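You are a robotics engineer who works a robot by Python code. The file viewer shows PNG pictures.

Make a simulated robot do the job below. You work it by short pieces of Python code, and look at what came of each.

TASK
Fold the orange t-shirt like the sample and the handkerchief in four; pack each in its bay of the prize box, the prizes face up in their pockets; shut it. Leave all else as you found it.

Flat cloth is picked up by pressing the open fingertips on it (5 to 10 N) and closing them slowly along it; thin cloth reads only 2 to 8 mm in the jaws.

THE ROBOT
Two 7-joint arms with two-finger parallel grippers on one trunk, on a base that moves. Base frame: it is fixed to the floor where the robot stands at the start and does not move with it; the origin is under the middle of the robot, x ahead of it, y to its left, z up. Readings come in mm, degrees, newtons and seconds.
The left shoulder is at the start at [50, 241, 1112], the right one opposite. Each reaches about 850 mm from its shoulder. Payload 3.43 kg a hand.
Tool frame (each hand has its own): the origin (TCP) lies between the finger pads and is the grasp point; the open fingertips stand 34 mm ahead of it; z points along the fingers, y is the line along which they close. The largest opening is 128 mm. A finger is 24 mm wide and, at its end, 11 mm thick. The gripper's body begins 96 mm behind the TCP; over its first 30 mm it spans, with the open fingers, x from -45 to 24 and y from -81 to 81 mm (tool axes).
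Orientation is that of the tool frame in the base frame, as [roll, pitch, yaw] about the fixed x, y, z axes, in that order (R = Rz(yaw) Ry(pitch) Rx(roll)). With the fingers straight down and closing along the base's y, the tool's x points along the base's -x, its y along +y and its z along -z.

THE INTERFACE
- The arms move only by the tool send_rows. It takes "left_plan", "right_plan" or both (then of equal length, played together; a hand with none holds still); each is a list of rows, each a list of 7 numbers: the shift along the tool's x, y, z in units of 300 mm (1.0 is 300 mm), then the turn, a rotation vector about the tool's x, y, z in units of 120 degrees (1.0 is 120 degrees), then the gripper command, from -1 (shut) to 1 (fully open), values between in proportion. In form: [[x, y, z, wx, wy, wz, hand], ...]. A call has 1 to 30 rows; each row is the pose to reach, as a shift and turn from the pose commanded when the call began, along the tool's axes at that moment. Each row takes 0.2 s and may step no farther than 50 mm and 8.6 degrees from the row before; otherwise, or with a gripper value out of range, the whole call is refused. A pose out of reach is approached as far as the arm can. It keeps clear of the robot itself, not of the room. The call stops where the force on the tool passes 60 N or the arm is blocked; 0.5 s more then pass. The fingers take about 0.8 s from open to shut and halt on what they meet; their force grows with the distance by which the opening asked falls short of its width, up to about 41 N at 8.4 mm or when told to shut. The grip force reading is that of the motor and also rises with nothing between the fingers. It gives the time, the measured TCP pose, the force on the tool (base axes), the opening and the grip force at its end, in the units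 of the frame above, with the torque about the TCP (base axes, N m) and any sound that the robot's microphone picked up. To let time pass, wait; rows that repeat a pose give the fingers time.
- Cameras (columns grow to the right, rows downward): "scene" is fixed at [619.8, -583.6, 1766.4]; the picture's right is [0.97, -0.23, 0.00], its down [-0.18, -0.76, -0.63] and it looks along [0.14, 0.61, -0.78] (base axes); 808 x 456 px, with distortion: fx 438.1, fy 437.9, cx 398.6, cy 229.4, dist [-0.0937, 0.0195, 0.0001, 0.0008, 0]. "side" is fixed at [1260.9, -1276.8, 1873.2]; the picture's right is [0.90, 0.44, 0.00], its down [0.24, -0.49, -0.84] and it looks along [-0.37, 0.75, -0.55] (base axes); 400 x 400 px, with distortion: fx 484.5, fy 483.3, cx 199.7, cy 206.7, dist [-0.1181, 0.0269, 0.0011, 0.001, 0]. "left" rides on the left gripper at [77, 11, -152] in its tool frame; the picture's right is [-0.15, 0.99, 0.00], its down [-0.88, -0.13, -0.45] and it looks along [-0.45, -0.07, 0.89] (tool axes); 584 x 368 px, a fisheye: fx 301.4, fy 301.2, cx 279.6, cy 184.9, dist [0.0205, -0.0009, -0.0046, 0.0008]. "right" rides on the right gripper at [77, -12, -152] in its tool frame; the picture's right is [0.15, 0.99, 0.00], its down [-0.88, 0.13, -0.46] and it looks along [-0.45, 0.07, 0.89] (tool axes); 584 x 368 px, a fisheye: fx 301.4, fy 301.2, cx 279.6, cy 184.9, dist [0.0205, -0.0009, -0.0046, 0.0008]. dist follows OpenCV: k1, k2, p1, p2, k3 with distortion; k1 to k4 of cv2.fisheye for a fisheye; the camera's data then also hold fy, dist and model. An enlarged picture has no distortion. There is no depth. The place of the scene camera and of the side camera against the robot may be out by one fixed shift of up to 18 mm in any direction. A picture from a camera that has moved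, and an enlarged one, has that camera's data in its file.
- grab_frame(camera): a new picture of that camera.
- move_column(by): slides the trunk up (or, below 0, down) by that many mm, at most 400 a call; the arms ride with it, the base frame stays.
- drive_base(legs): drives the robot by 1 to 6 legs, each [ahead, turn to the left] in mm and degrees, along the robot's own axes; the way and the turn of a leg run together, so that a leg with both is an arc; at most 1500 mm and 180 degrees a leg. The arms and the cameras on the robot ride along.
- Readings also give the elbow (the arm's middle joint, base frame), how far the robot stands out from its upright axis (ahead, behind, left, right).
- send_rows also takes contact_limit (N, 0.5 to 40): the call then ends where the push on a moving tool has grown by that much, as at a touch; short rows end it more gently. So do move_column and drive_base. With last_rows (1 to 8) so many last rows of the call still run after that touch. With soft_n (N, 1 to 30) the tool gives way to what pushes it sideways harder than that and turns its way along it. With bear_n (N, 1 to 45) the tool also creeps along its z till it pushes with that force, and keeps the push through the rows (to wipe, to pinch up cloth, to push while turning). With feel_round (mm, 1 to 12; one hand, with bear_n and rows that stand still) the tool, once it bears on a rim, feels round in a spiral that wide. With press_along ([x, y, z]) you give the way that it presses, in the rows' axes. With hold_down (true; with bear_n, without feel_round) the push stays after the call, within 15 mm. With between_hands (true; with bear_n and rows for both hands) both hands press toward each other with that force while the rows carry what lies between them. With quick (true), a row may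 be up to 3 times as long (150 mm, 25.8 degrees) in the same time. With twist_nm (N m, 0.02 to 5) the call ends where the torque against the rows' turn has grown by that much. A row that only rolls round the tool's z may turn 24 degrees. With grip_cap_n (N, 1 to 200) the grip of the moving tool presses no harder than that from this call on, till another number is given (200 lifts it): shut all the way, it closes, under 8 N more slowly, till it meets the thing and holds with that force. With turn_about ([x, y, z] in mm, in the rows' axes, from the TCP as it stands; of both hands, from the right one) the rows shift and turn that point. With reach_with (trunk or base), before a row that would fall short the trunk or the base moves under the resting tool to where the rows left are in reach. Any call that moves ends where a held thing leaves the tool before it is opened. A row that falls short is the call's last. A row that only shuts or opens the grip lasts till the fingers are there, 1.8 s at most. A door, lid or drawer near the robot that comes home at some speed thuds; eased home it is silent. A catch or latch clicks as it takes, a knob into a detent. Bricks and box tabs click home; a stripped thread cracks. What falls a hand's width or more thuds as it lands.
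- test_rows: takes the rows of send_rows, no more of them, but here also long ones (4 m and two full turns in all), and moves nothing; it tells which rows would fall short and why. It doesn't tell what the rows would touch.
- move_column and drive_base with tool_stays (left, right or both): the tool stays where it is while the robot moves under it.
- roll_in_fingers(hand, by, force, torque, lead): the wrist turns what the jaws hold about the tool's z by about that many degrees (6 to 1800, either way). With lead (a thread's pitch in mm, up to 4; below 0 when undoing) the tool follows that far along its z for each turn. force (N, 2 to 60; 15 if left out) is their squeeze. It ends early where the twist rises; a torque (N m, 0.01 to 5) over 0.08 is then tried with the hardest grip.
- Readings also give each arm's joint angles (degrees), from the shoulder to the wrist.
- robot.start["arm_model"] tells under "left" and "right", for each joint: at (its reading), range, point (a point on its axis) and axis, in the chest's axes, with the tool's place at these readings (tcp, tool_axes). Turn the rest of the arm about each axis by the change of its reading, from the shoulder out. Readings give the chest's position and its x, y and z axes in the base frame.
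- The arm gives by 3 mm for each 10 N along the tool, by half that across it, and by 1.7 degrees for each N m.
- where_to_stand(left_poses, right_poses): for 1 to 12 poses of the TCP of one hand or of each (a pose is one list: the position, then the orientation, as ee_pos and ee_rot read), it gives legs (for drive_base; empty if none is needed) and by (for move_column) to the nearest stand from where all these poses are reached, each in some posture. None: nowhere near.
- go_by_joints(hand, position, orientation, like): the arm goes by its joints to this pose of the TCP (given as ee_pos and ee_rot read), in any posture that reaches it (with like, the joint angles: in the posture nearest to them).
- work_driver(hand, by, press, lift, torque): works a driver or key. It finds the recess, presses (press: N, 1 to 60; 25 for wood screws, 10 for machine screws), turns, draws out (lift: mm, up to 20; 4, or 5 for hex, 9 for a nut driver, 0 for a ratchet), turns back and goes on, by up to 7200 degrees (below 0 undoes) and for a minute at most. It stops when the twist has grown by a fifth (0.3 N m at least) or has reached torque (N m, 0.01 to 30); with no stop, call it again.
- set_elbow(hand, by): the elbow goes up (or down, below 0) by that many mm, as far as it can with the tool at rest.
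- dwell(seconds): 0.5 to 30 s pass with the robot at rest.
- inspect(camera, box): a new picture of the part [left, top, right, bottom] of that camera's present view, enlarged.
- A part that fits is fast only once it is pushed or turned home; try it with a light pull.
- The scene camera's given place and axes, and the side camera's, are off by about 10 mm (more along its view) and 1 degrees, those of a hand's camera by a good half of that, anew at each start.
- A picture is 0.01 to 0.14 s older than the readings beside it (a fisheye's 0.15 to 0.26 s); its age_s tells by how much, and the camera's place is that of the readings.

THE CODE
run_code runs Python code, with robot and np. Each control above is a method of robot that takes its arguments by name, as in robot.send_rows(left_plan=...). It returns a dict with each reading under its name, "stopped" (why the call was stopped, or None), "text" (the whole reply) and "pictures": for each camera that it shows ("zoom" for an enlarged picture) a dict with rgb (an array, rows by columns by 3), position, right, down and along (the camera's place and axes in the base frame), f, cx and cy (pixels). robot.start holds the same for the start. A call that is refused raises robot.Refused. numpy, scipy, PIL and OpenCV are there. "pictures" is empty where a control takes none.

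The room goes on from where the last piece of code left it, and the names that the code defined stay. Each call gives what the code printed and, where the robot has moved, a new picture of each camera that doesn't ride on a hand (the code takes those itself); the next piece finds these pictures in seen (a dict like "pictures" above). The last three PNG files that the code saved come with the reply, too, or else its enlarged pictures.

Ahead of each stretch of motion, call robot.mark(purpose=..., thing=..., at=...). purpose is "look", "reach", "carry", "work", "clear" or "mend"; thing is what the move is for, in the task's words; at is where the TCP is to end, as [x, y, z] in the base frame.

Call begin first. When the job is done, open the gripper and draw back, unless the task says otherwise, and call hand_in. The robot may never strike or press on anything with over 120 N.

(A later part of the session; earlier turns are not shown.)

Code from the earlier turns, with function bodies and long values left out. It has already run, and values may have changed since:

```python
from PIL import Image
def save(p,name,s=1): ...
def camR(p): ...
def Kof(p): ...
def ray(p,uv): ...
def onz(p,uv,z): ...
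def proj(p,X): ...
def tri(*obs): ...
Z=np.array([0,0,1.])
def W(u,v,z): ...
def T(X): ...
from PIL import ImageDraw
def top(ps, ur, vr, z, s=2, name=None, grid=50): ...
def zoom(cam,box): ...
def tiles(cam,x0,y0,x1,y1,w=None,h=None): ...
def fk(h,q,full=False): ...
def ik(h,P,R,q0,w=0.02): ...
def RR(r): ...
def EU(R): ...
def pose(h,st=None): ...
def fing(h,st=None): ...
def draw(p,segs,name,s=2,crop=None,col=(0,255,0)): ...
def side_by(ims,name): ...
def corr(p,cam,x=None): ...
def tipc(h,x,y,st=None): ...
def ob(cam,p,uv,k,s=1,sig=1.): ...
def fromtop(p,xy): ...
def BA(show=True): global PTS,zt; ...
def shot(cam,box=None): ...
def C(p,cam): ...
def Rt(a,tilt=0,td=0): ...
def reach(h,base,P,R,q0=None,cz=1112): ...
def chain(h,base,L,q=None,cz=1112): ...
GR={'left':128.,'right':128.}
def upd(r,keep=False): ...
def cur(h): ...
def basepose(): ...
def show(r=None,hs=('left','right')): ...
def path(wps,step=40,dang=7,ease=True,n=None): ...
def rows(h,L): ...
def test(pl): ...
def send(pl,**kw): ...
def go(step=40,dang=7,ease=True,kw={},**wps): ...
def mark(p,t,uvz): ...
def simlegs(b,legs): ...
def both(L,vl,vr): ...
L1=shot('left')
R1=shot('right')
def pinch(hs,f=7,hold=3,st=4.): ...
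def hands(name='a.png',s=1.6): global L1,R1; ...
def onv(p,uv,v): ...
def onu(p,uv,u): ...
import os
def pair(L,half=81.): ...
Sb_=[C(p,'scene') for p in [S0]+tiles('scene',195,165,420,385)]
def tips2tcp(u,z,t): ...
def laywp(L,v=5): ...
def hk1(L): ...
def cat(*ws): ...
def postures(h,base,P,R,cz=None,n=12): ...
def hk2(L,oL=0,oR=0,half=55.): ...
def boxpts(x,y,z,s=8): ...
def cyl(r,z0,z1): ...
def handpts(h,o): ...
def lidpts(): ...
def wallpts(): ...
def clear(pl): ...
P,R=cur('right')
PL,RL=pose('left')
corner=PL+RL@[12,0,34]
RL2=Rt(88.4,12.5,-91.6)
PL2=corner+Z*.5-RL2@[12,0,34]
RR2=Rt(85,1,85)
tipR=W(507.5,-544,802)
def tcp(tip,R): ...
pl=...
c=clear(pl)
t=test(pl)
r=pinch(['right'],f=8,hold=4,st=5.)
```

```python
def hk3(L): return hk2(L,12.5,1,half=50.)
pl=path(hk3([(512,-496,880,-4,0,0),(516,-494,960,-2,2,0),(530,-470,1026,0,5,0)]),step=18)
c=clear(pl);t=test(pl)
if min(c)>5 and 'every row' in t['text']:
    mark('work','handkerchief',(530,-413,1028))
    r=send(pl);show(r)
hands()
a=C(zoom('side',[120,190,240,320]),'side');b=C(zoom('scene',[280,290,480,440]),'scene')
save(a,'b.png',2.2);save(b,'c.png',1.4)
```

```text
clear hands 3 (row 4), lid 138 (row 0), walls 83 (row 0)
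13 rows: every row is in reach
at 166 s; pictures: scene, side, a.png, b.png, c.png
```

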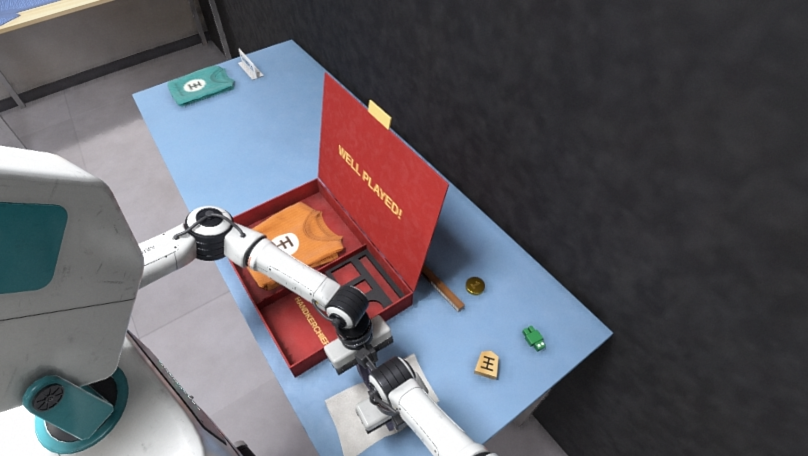

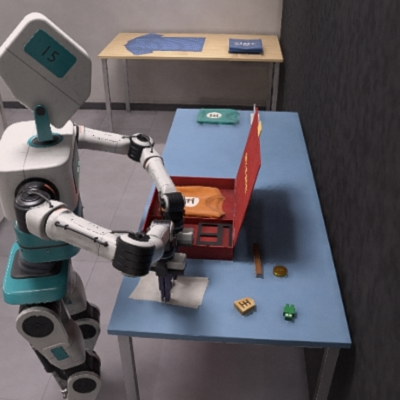

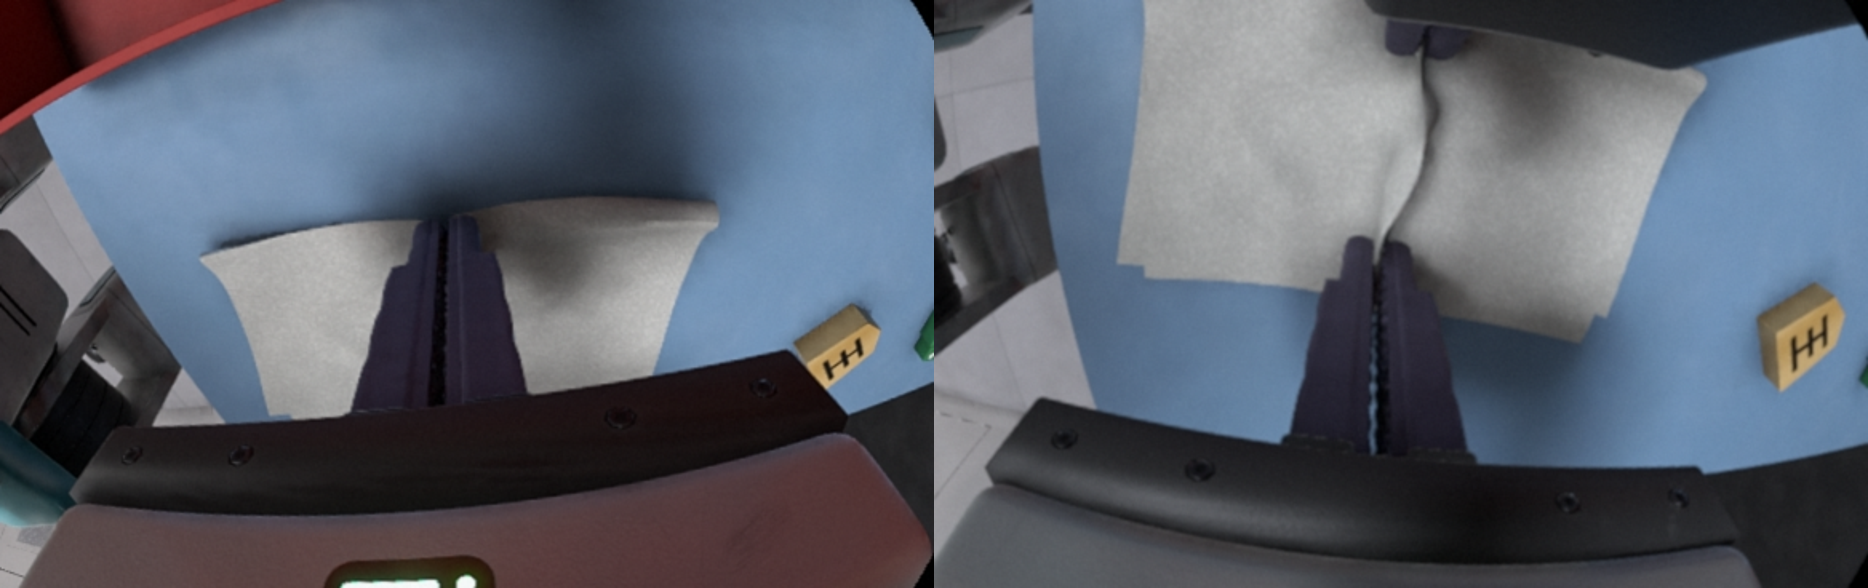

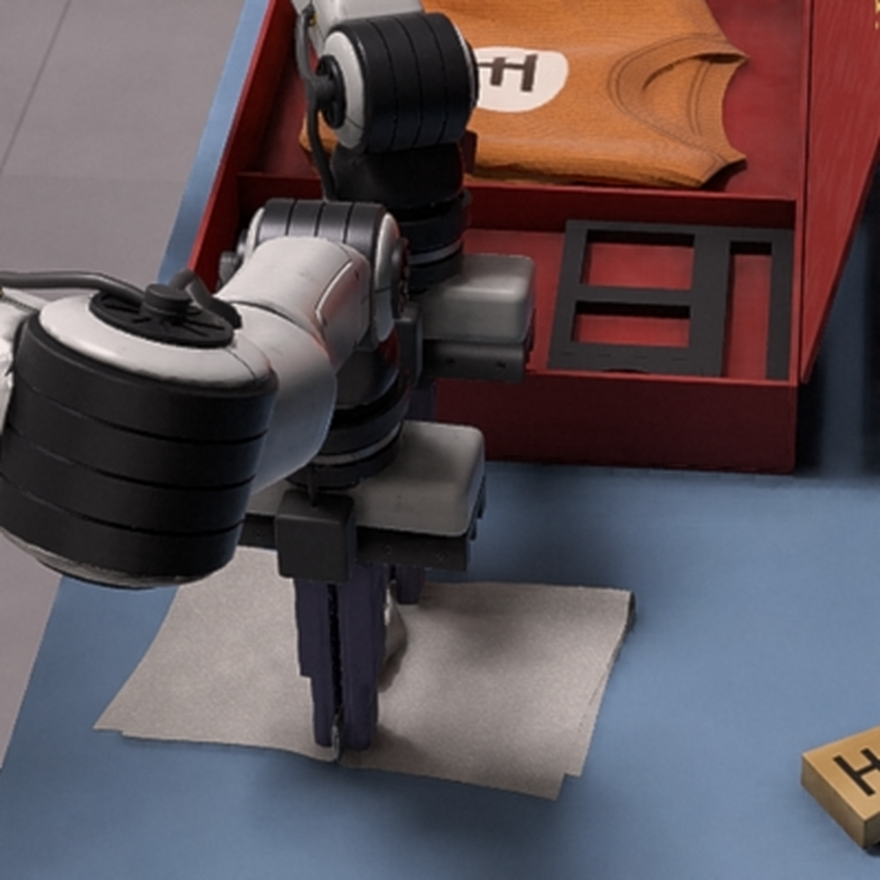

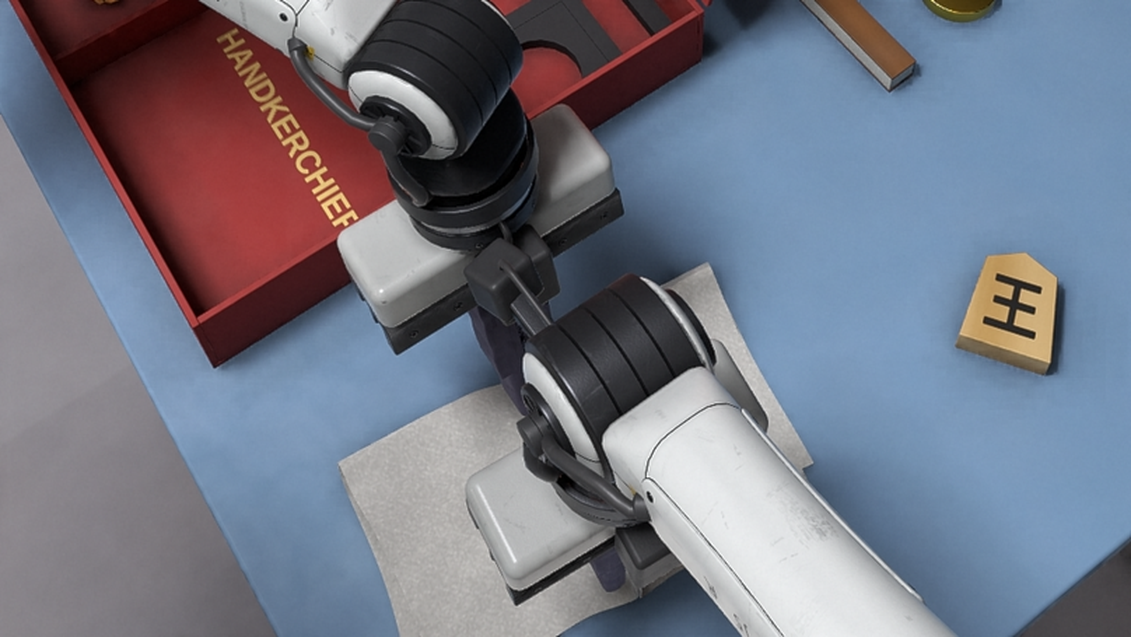

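```python
def hk3(L): return hk2(L,12.5,4,half=50.)
pl=path(hk3([(512,-496,875,-4,0,0),(516,-494,960,-2,2,0),(530,-470,1026,0,5,0)]),step=18)
c=clear(pl);t=test(pl)
if min(c)>5 and 'every row' in t['text']:
    mark('work','handkerchief',(530,-413,1028))
    r=send(pl);show(r)
hands()
a=C(zoom('side',[120,190,240,320]),'side');b=C(zoom('scene',[280,290,480,440]),'scene')
save(a,'b.png',2.2);save(b,'c.png',1.4)
```

```text
clear hands 5 (row 0), lid 138 (row 0), walls 83 (row 0)
13 rows: every row is in reach
left uvz [ 528.8 -412.4 1024.9] F [ 1.1  0.4 -1.1] open 2.0 gf 40.8 q [ 91.  13. -84.  94. -88.  83. 156.]
right uvz [ 530.2 -523.4 1022.4] F [ 1.4  0.1 -0.8] open 3.0 gf 17.2 q [ 108.   46. -102.  120.  -83.   80.   -3.]
t 168.8 base [  97.1 -469.5   14.3] chest z 1213.8
left joints allow a turn about the tool's z of: [320.0, -20.0] | right joints allow a turn about the tool's z of: [190.0, -170.0]
at 169 s; pictures: scene, side, a.png, b.png, c.png
```

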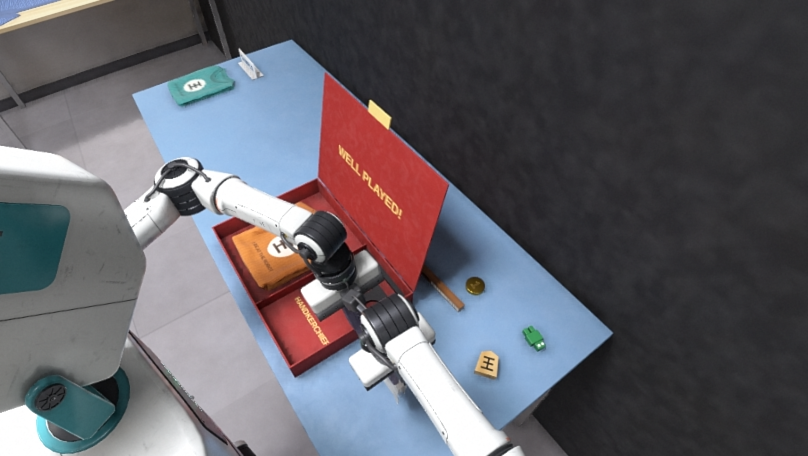

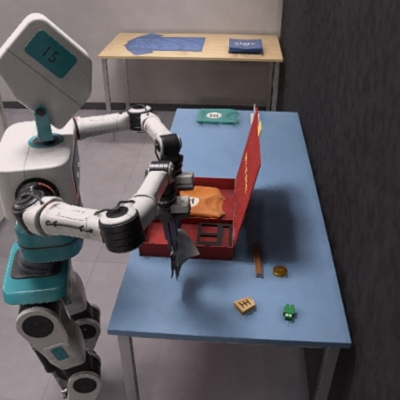

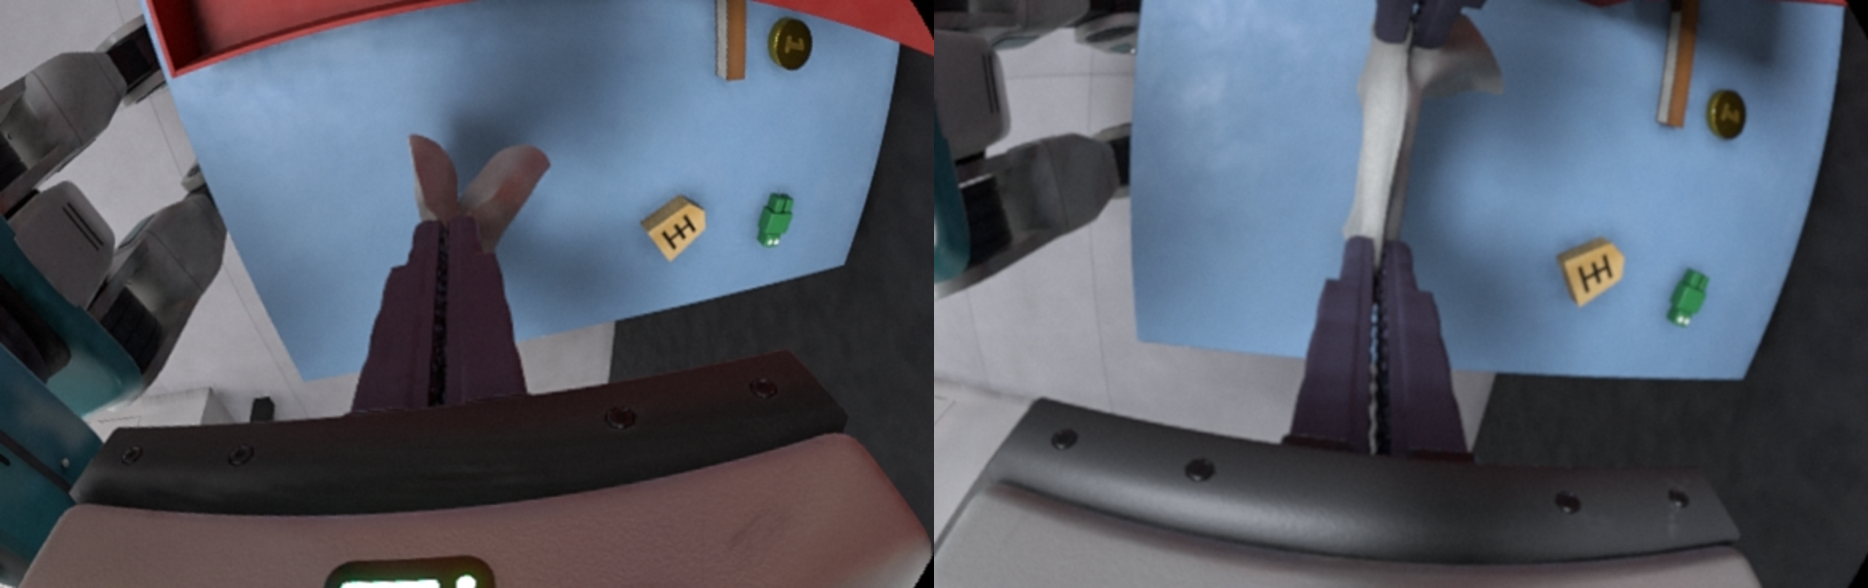

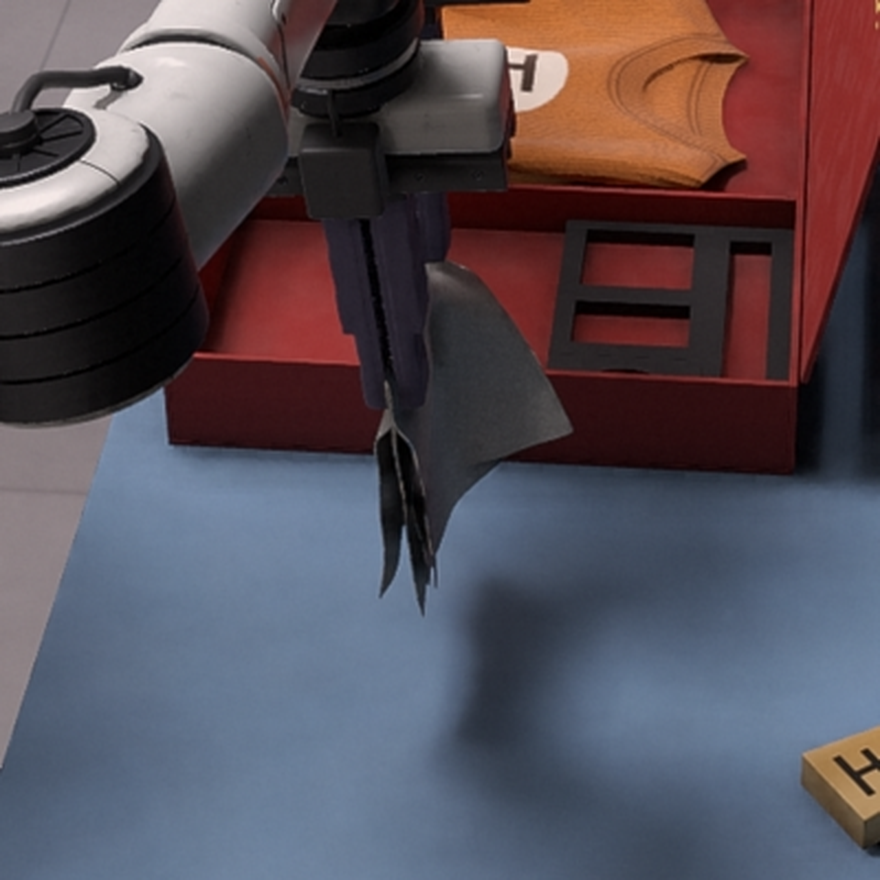

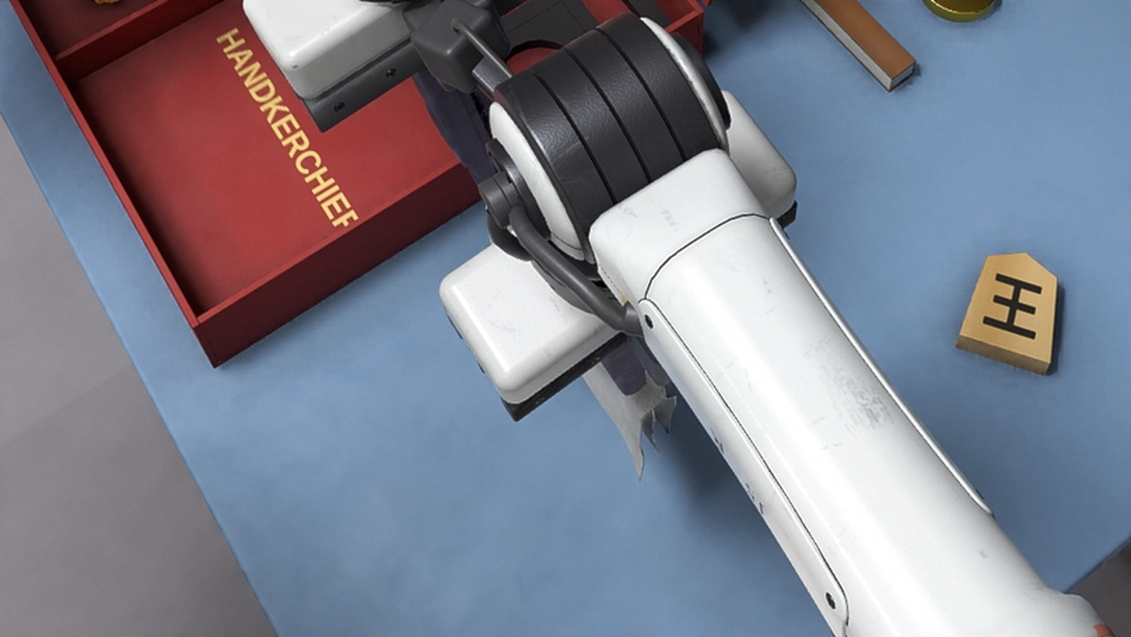

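```python
print('free corner',T(tri((a,(423/2.2,615/2.2)),(b,(641/1.4,478/1.4)))[0]))
print('far fold corner',T(tri((a,(571/2.2,430/2.2)),(R1,((1503-934)/1.6,90/1.6)),(L1,(550/1.6,165/1.6)))[0]))
def lay3(L,v=-226): return hk3([(tips2tcp(u,z,t)[0],v,tips2tcp(u,z,t)[1],0,t,0) for u,z,t in L])
LAY3=[(566,917,10),(530,911,11),(492,894,12),(458,863,12),(437,830,12),(430,811,12)]
p1=cat(hk3([(545,-340,1032,0,8,0),(560,-240,1026,0,10,0)]),lay3([(570,942,10)]))
pl=path(cat(p1,lay3(LAY3)),step=18);c=clear(pl);t=test(pl)
if min(c)>5 and 'every row' in t['text']:
    mark('carry','handkerchief',(564,-170,978))
    r=send(path(p1,step=22));show(r)
hands()
a=C(zoom('side',[140,165,260,285]),'side');b=C(zoom('scene',[240,230,440,390]),'scene')
save(a,'b.png',2.2);save(b,'c.png',1.4)
```

```text
free corner [ 534.8 -529.   859.9]
far fold corner [ 602.4 -435.5  901.9]
clear hands 10 (row 0), lid 123 (row 17), walls 15 (row 29)
30 rows: every row is in reach
left uvz [ 562.5 -168.3  974.5] F [ 0.6 -1.3  1.5] open 2.0 gf 40.9 q [ 84.  44. -84.  93. -90.  77. 122.]
right uvz [ 564.6 -278.2  976.4] F [ 0.1  0.5 -0.4] open 3.0 gf 17.1 q [  99.   -1. -104.   76.  -88.   75.    1.]
t 172.7 base [  97.1 -469.5   14.3] chest z 1214.8
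left joints allow a turn about the tool's z of: [290.0, -50.0] | right joints allow a turn about the tool's z of: [170.0, -170.0]
at 173 s; pictures: scene, side, a.png, b.png, c.png
```

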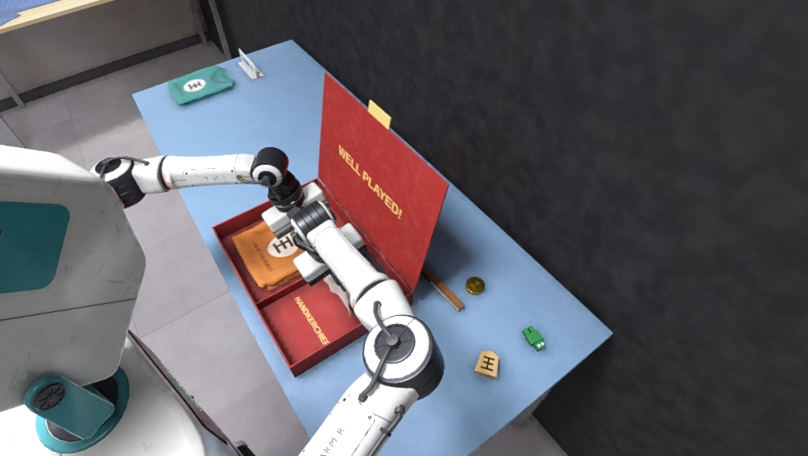

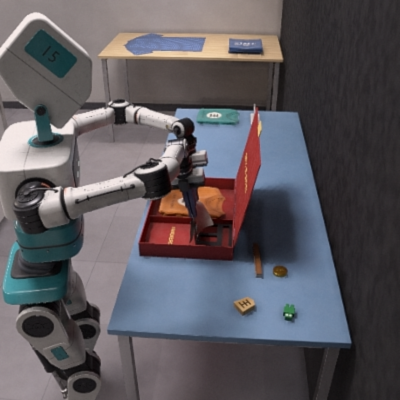

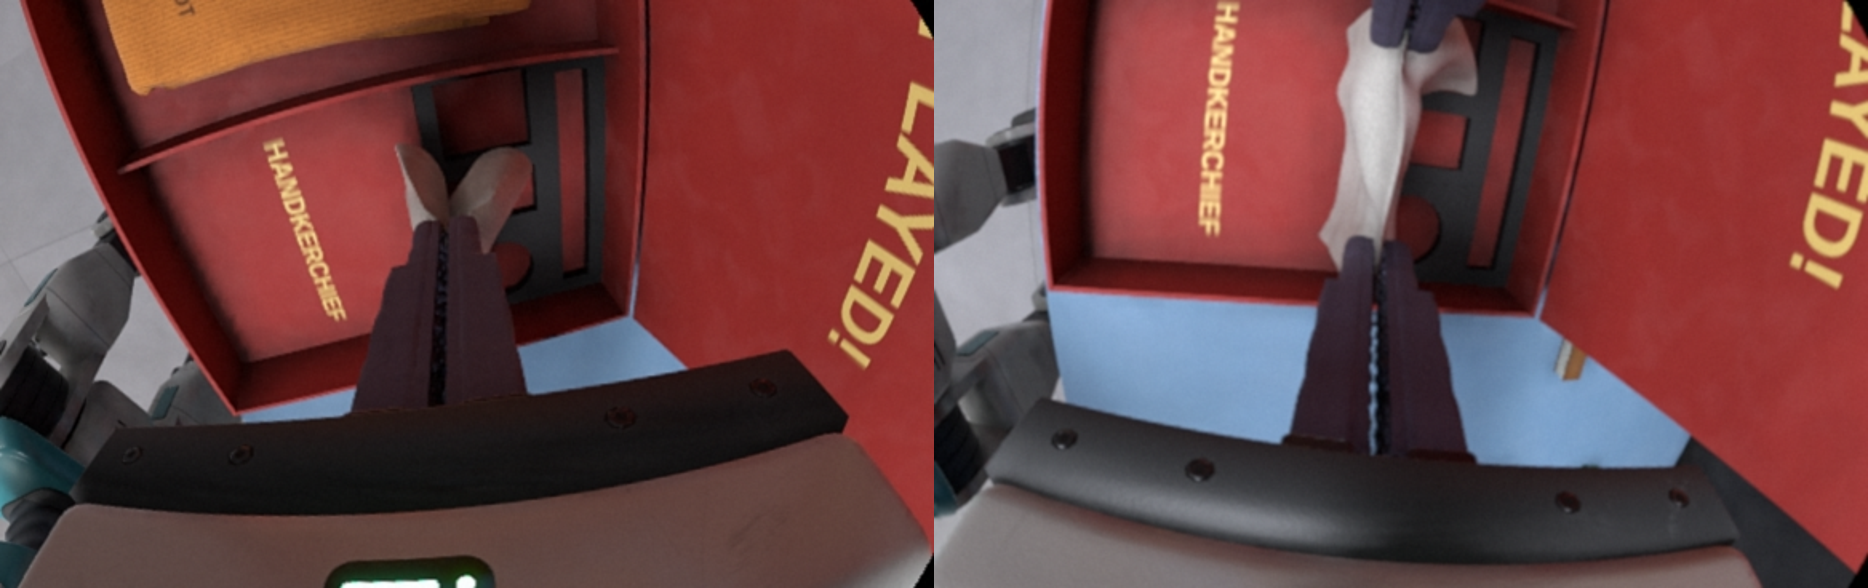

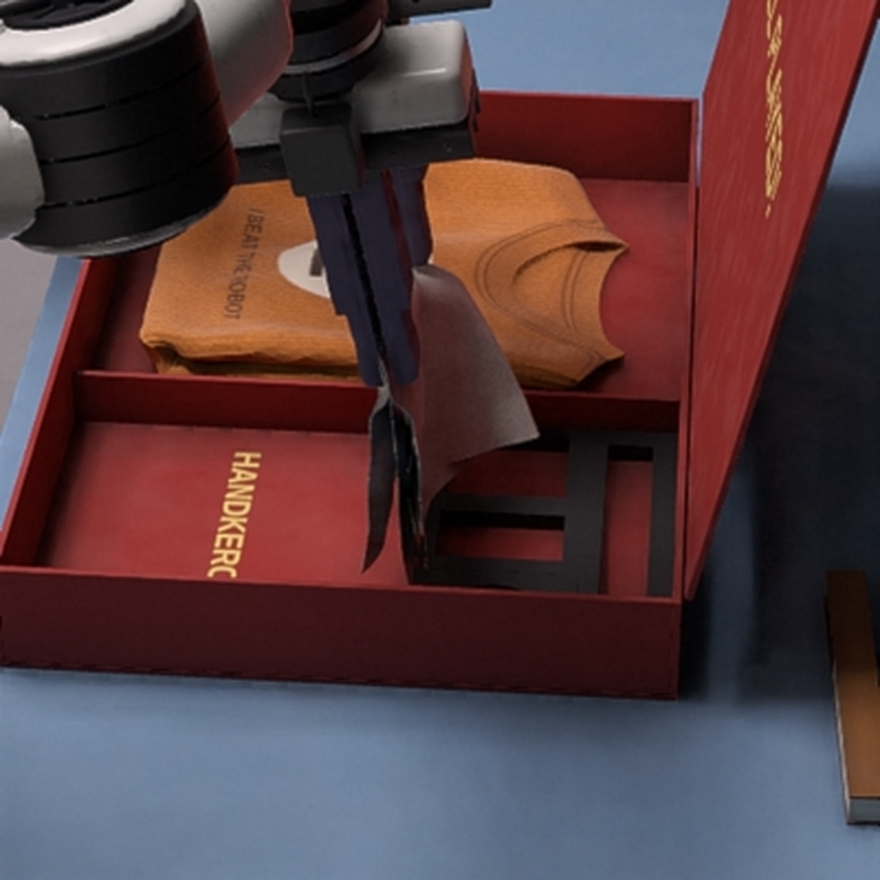

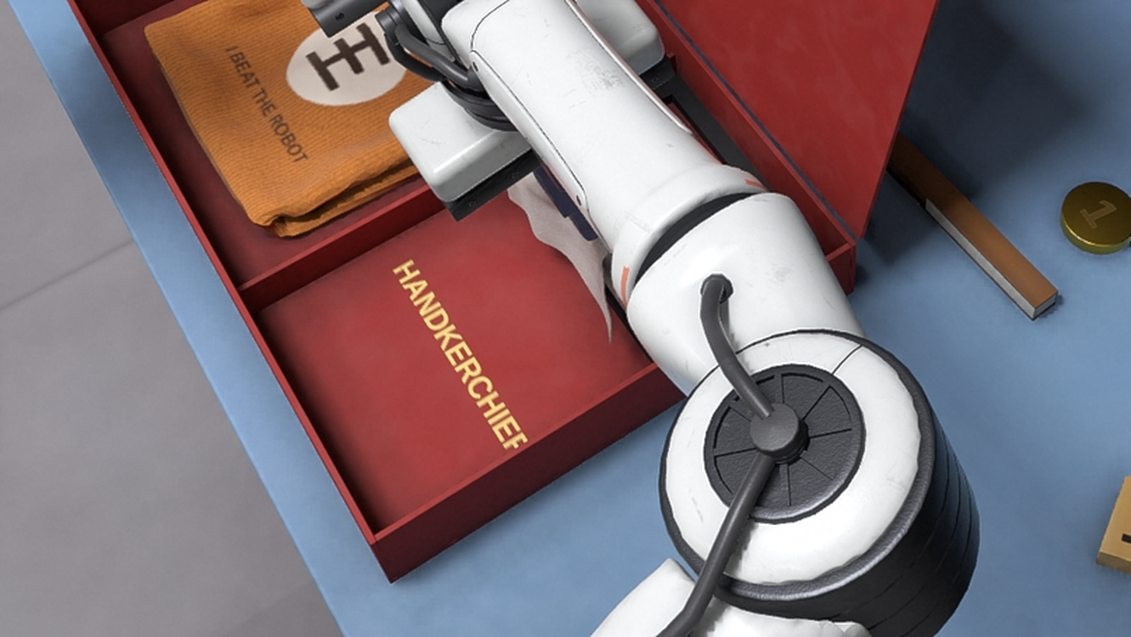

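```python
LAY3=[(602,947,10),(592,927,10),(576,917,10),(535,910,11),(494,892,12),(459,862,12),(438,830,12),(431,811,12)]
pl=path(lay3(LAY3),step=11);c=clear(pl);t=test(pl)
if min(c)>5 and 'every row' in t['text']:
    mark('carry','handkerchief',(424,-170,847))
    r=send(pl);show(r)
hands()
a=C(zoom('side',[130,185,240,275]),'side');b=C(zoom('scene',[240,255,400,385]),'scene')
save(a,'b.png',2.2);save(b,'c.png',1.4)
```

```text
clear hands 12 (row 4), lid 95 (row 3), walls 15 (row 26)
27 rows: every row is in reach
left uvz [ 422.2 -168.7  846.9] F [1.6 0.1 7. ] open 2.0 gf 41.6 q [  67.   64.  -92.  120. -111.   58.  134.]
right uvz [ 423.6 -277.5  847.4] F [-2.   0.9  4.4] open 3.1 gf 17.0 q [  90.  -10. -116.   92. -104.   67.   33.]
t 178.8 base [  97.  -469.4   14.3] chest z 1215.0
left joints allow a turn about the tool's z of: [310.0, -40.0] | right joints allow a turn about the tool's z of: [170.0, -200.0]
at 179 s; pictures: scene, side, a.png, b.png, c.png
```

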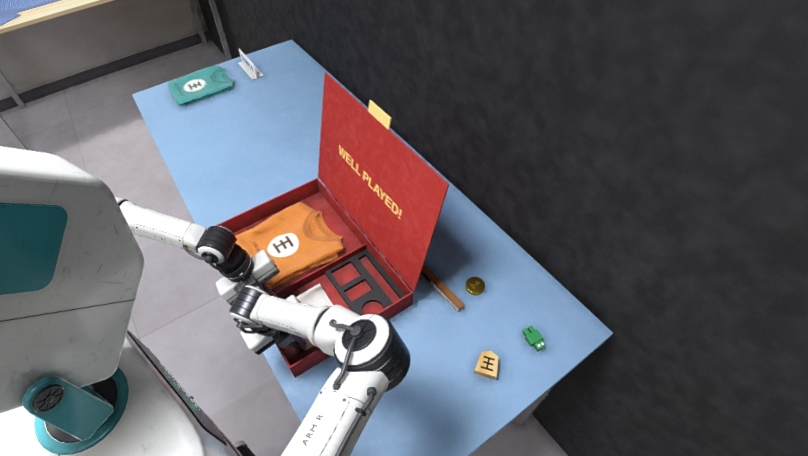

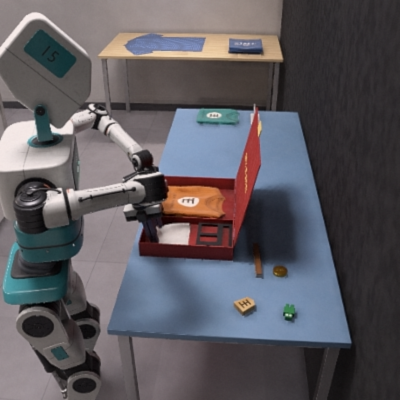

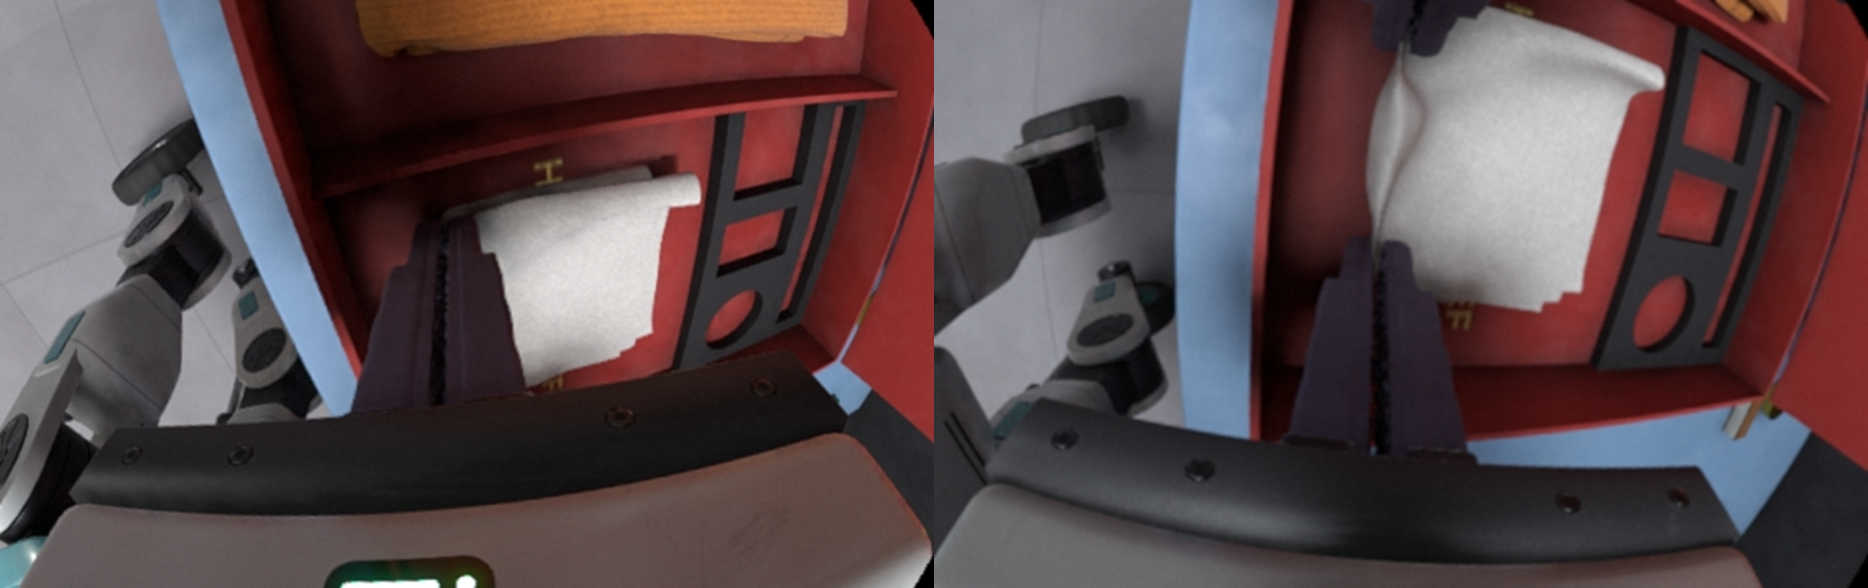

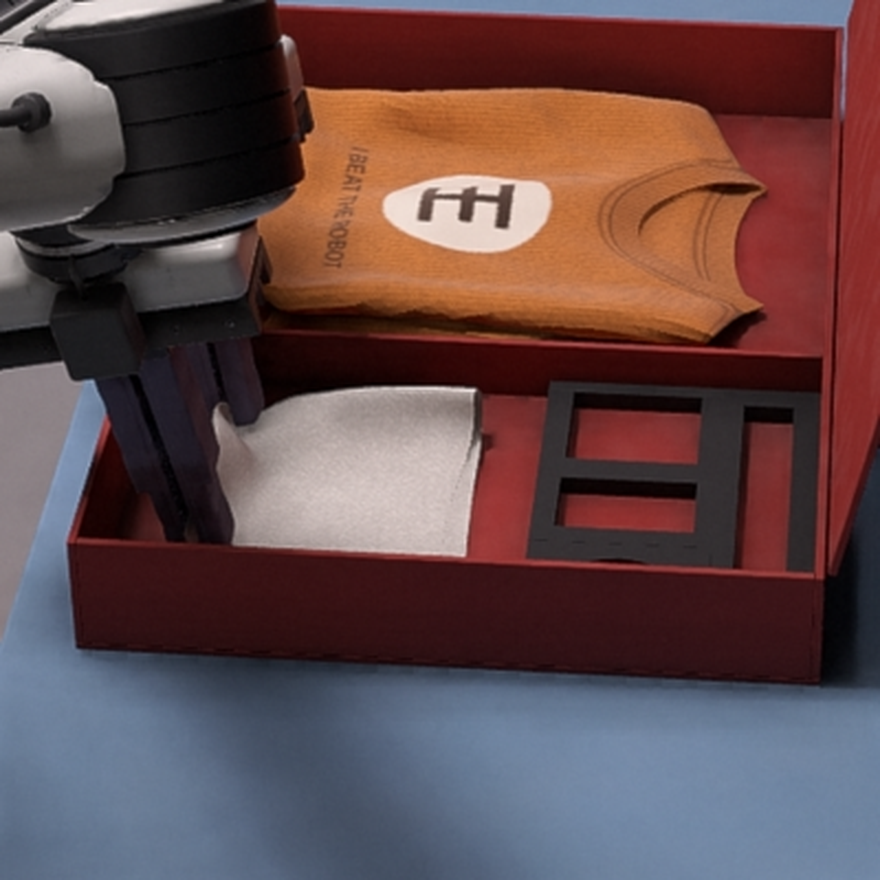

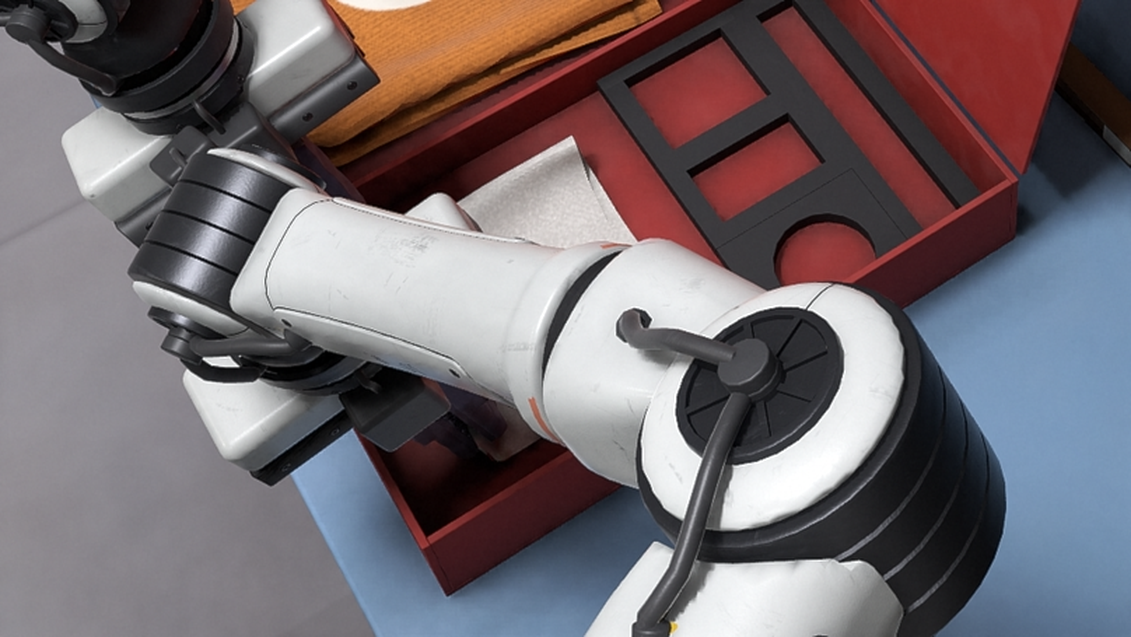

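```python
def lay3g(L,v=-226): return hk3([(tips2tcp(u,z,t)[0],v,tips2tcp(u,z,t)[1],0,t,g) for u,z,t,g in L])
mark('clear','handkerchief',(400,-120,940))
r=send(path(lay3g([(431,815,12,10),(431,818,12,20)]),n=2,ease=False))
wp=lay3g([(426,840,10,22),(424,875,6,24)])
wp['left'].append(((405,-110,945),Rt(75,8,-90),30));wp['right'].append(((450,-320,945),Rt(90),50))
pl=path(wp,step=22);c=clear(pl);t=test(pl)
if min(c)>5 and 'every row' in t['text']:
    r=send(pl);show(r)
hands()
a=C(zoom('side',[130,185,240,275]),'side');b=C(zoom('scene',[240,255,400,385]),'scene')
save(a,'b.png',2.2);save(b,'c.png',1.4)
```

```text
clear hands 11 (row 3), lid 213 (row 7), walls 8 (row 0)
8 rows: every row is in reach
left uvz [ 403.1 -109.7  942.1] F [ 1.6 -1.2 -1.4] open 29.0 gf 0.0 q [ 82.  68. -88. 118. -89.  82. 110.]
right uvz [ 450.7 -319.9  945.4] F [ 0.2  1.2 -0.8] open 50.1 gf 0.1 q [  97.    3. -103.   95.  -84.   77.   14.]
t 182.0 base [  97.  -469.4   14.3] chest z 1212.8
left joints allow a turn about the tool's z of: [280.0, -60.0] | right joints allow a turn about the tool's z of: [160.0, -180.0]
at 182 s; pictures: scene, side, a.png, b.png, c.png
```

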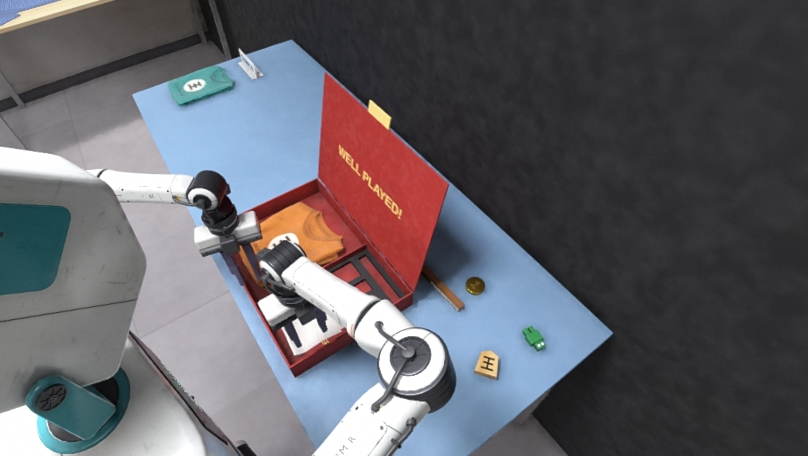

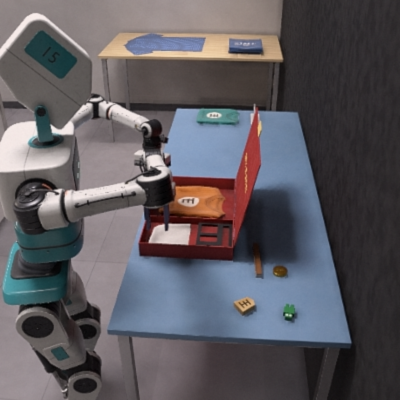

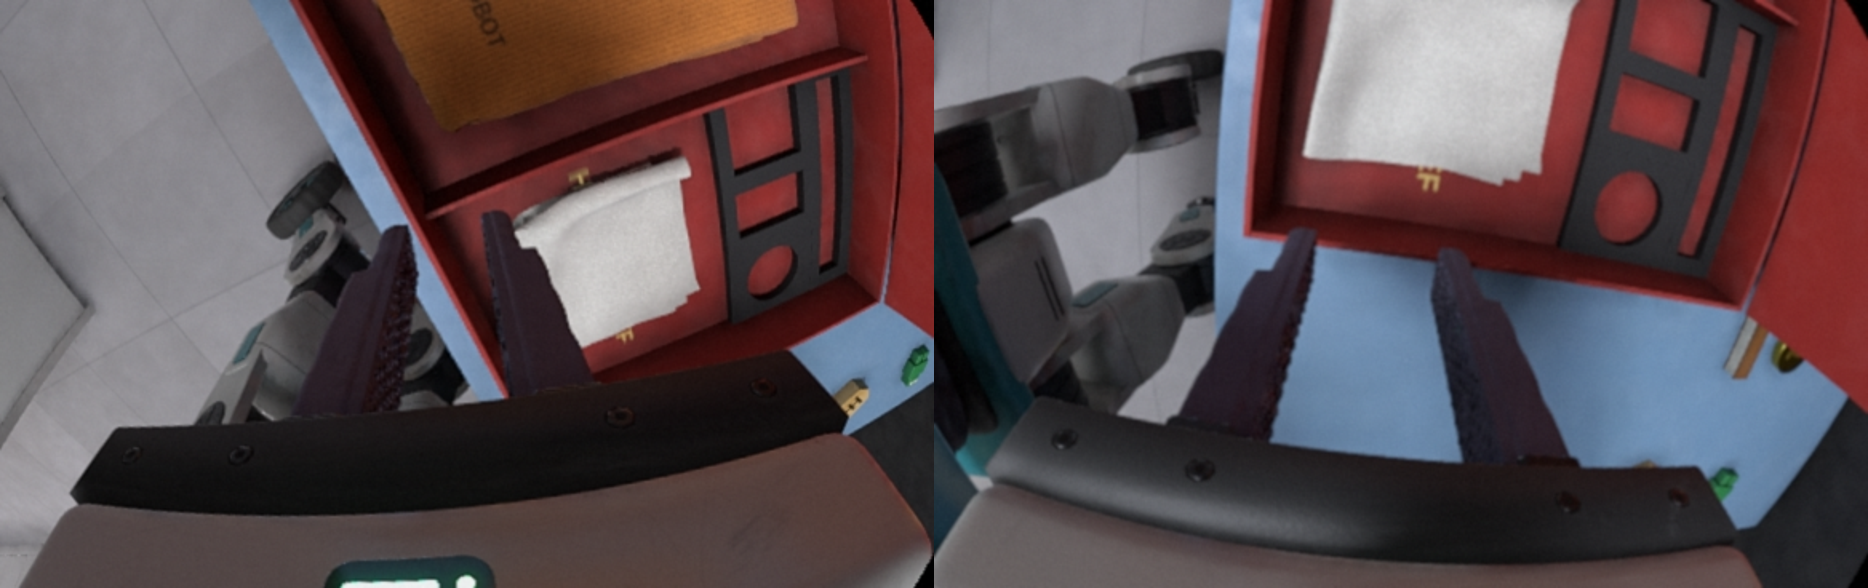

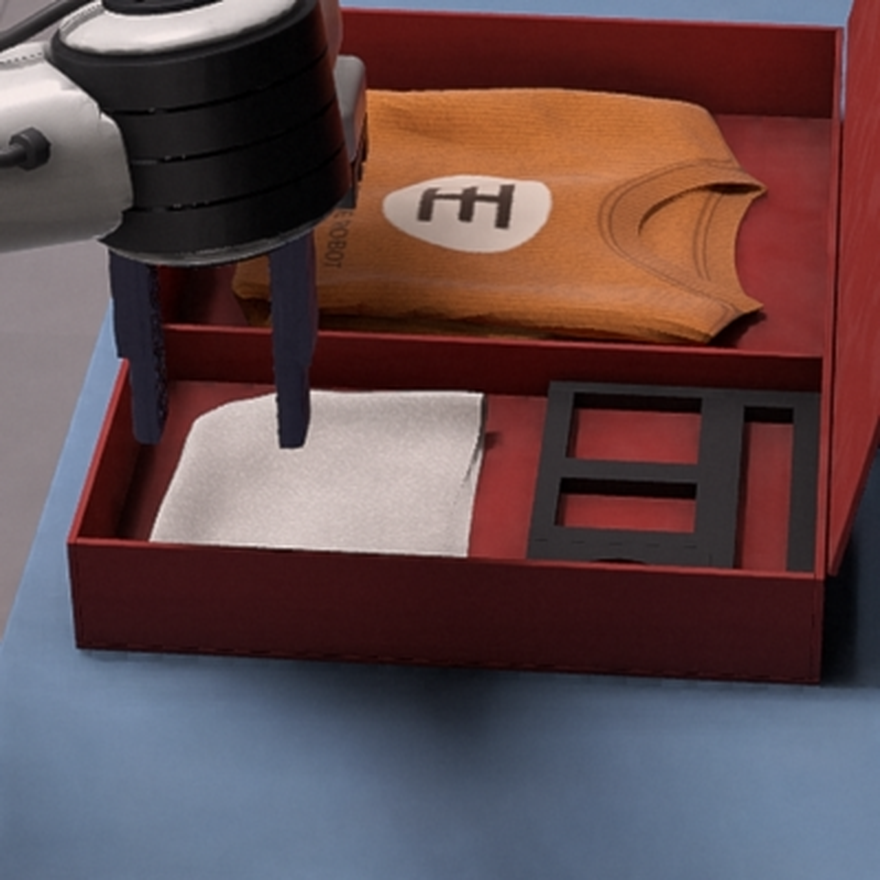

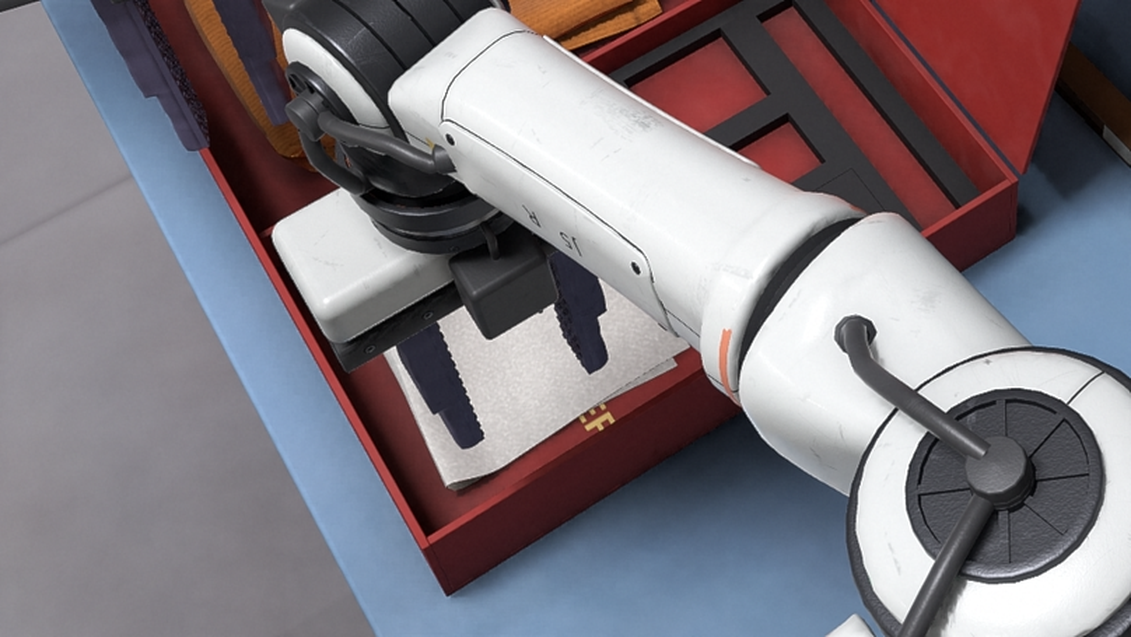

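```python
def zoomat(cam,X,w,h=None):
    p=C(shot(cam),cam);c=proj(p,X);H,Wd=p['rgb'].shape[:2];h=h or w*H/Wd
    x0=np.clip(c[0]-w/2,0,Wd-w);y0=np.clip(c[1]-h/2,0,H-h)
    return C(zoom(cam,[x0,y0,x0+w,y0+h]),cam)
PK={}
PK['right']=zoomat('right',W(640,-240,814),220,200);PK['left']=zoomat('left',W(640,-240,814),190,190)
PK['scene']=[p for p in Sb_];PK['side']=zoomat('side',W(640,-230,814),50)
def multi(d,ur,vr,z,s,name,grid=20):
    ims=[]
    for k,p in d.items():
        top(p,ur,vr,z,s,'tmp.png',grid);I=Image.open('tmp.png').copy();ImageDraw.Draw(I).text((40,15),k,fill=(0,255,255));ims.append(I)
    os.remove('tmp.png')
    if len(ims)>2:
        w,h=ims[0].size;O=Image.new('RGB',(2*w,h*((len(ims)+1)//2)))
        for i,I in enumerate(ims): O.paste(I,(w*(i%2),h*(i//2)))
        O.save(name)
    else: side_by(ims,name)
multi(PK,(570,715),(-340,-120),814,4,'a.png')
```

```text
at 182 s; pictures: a.png
```

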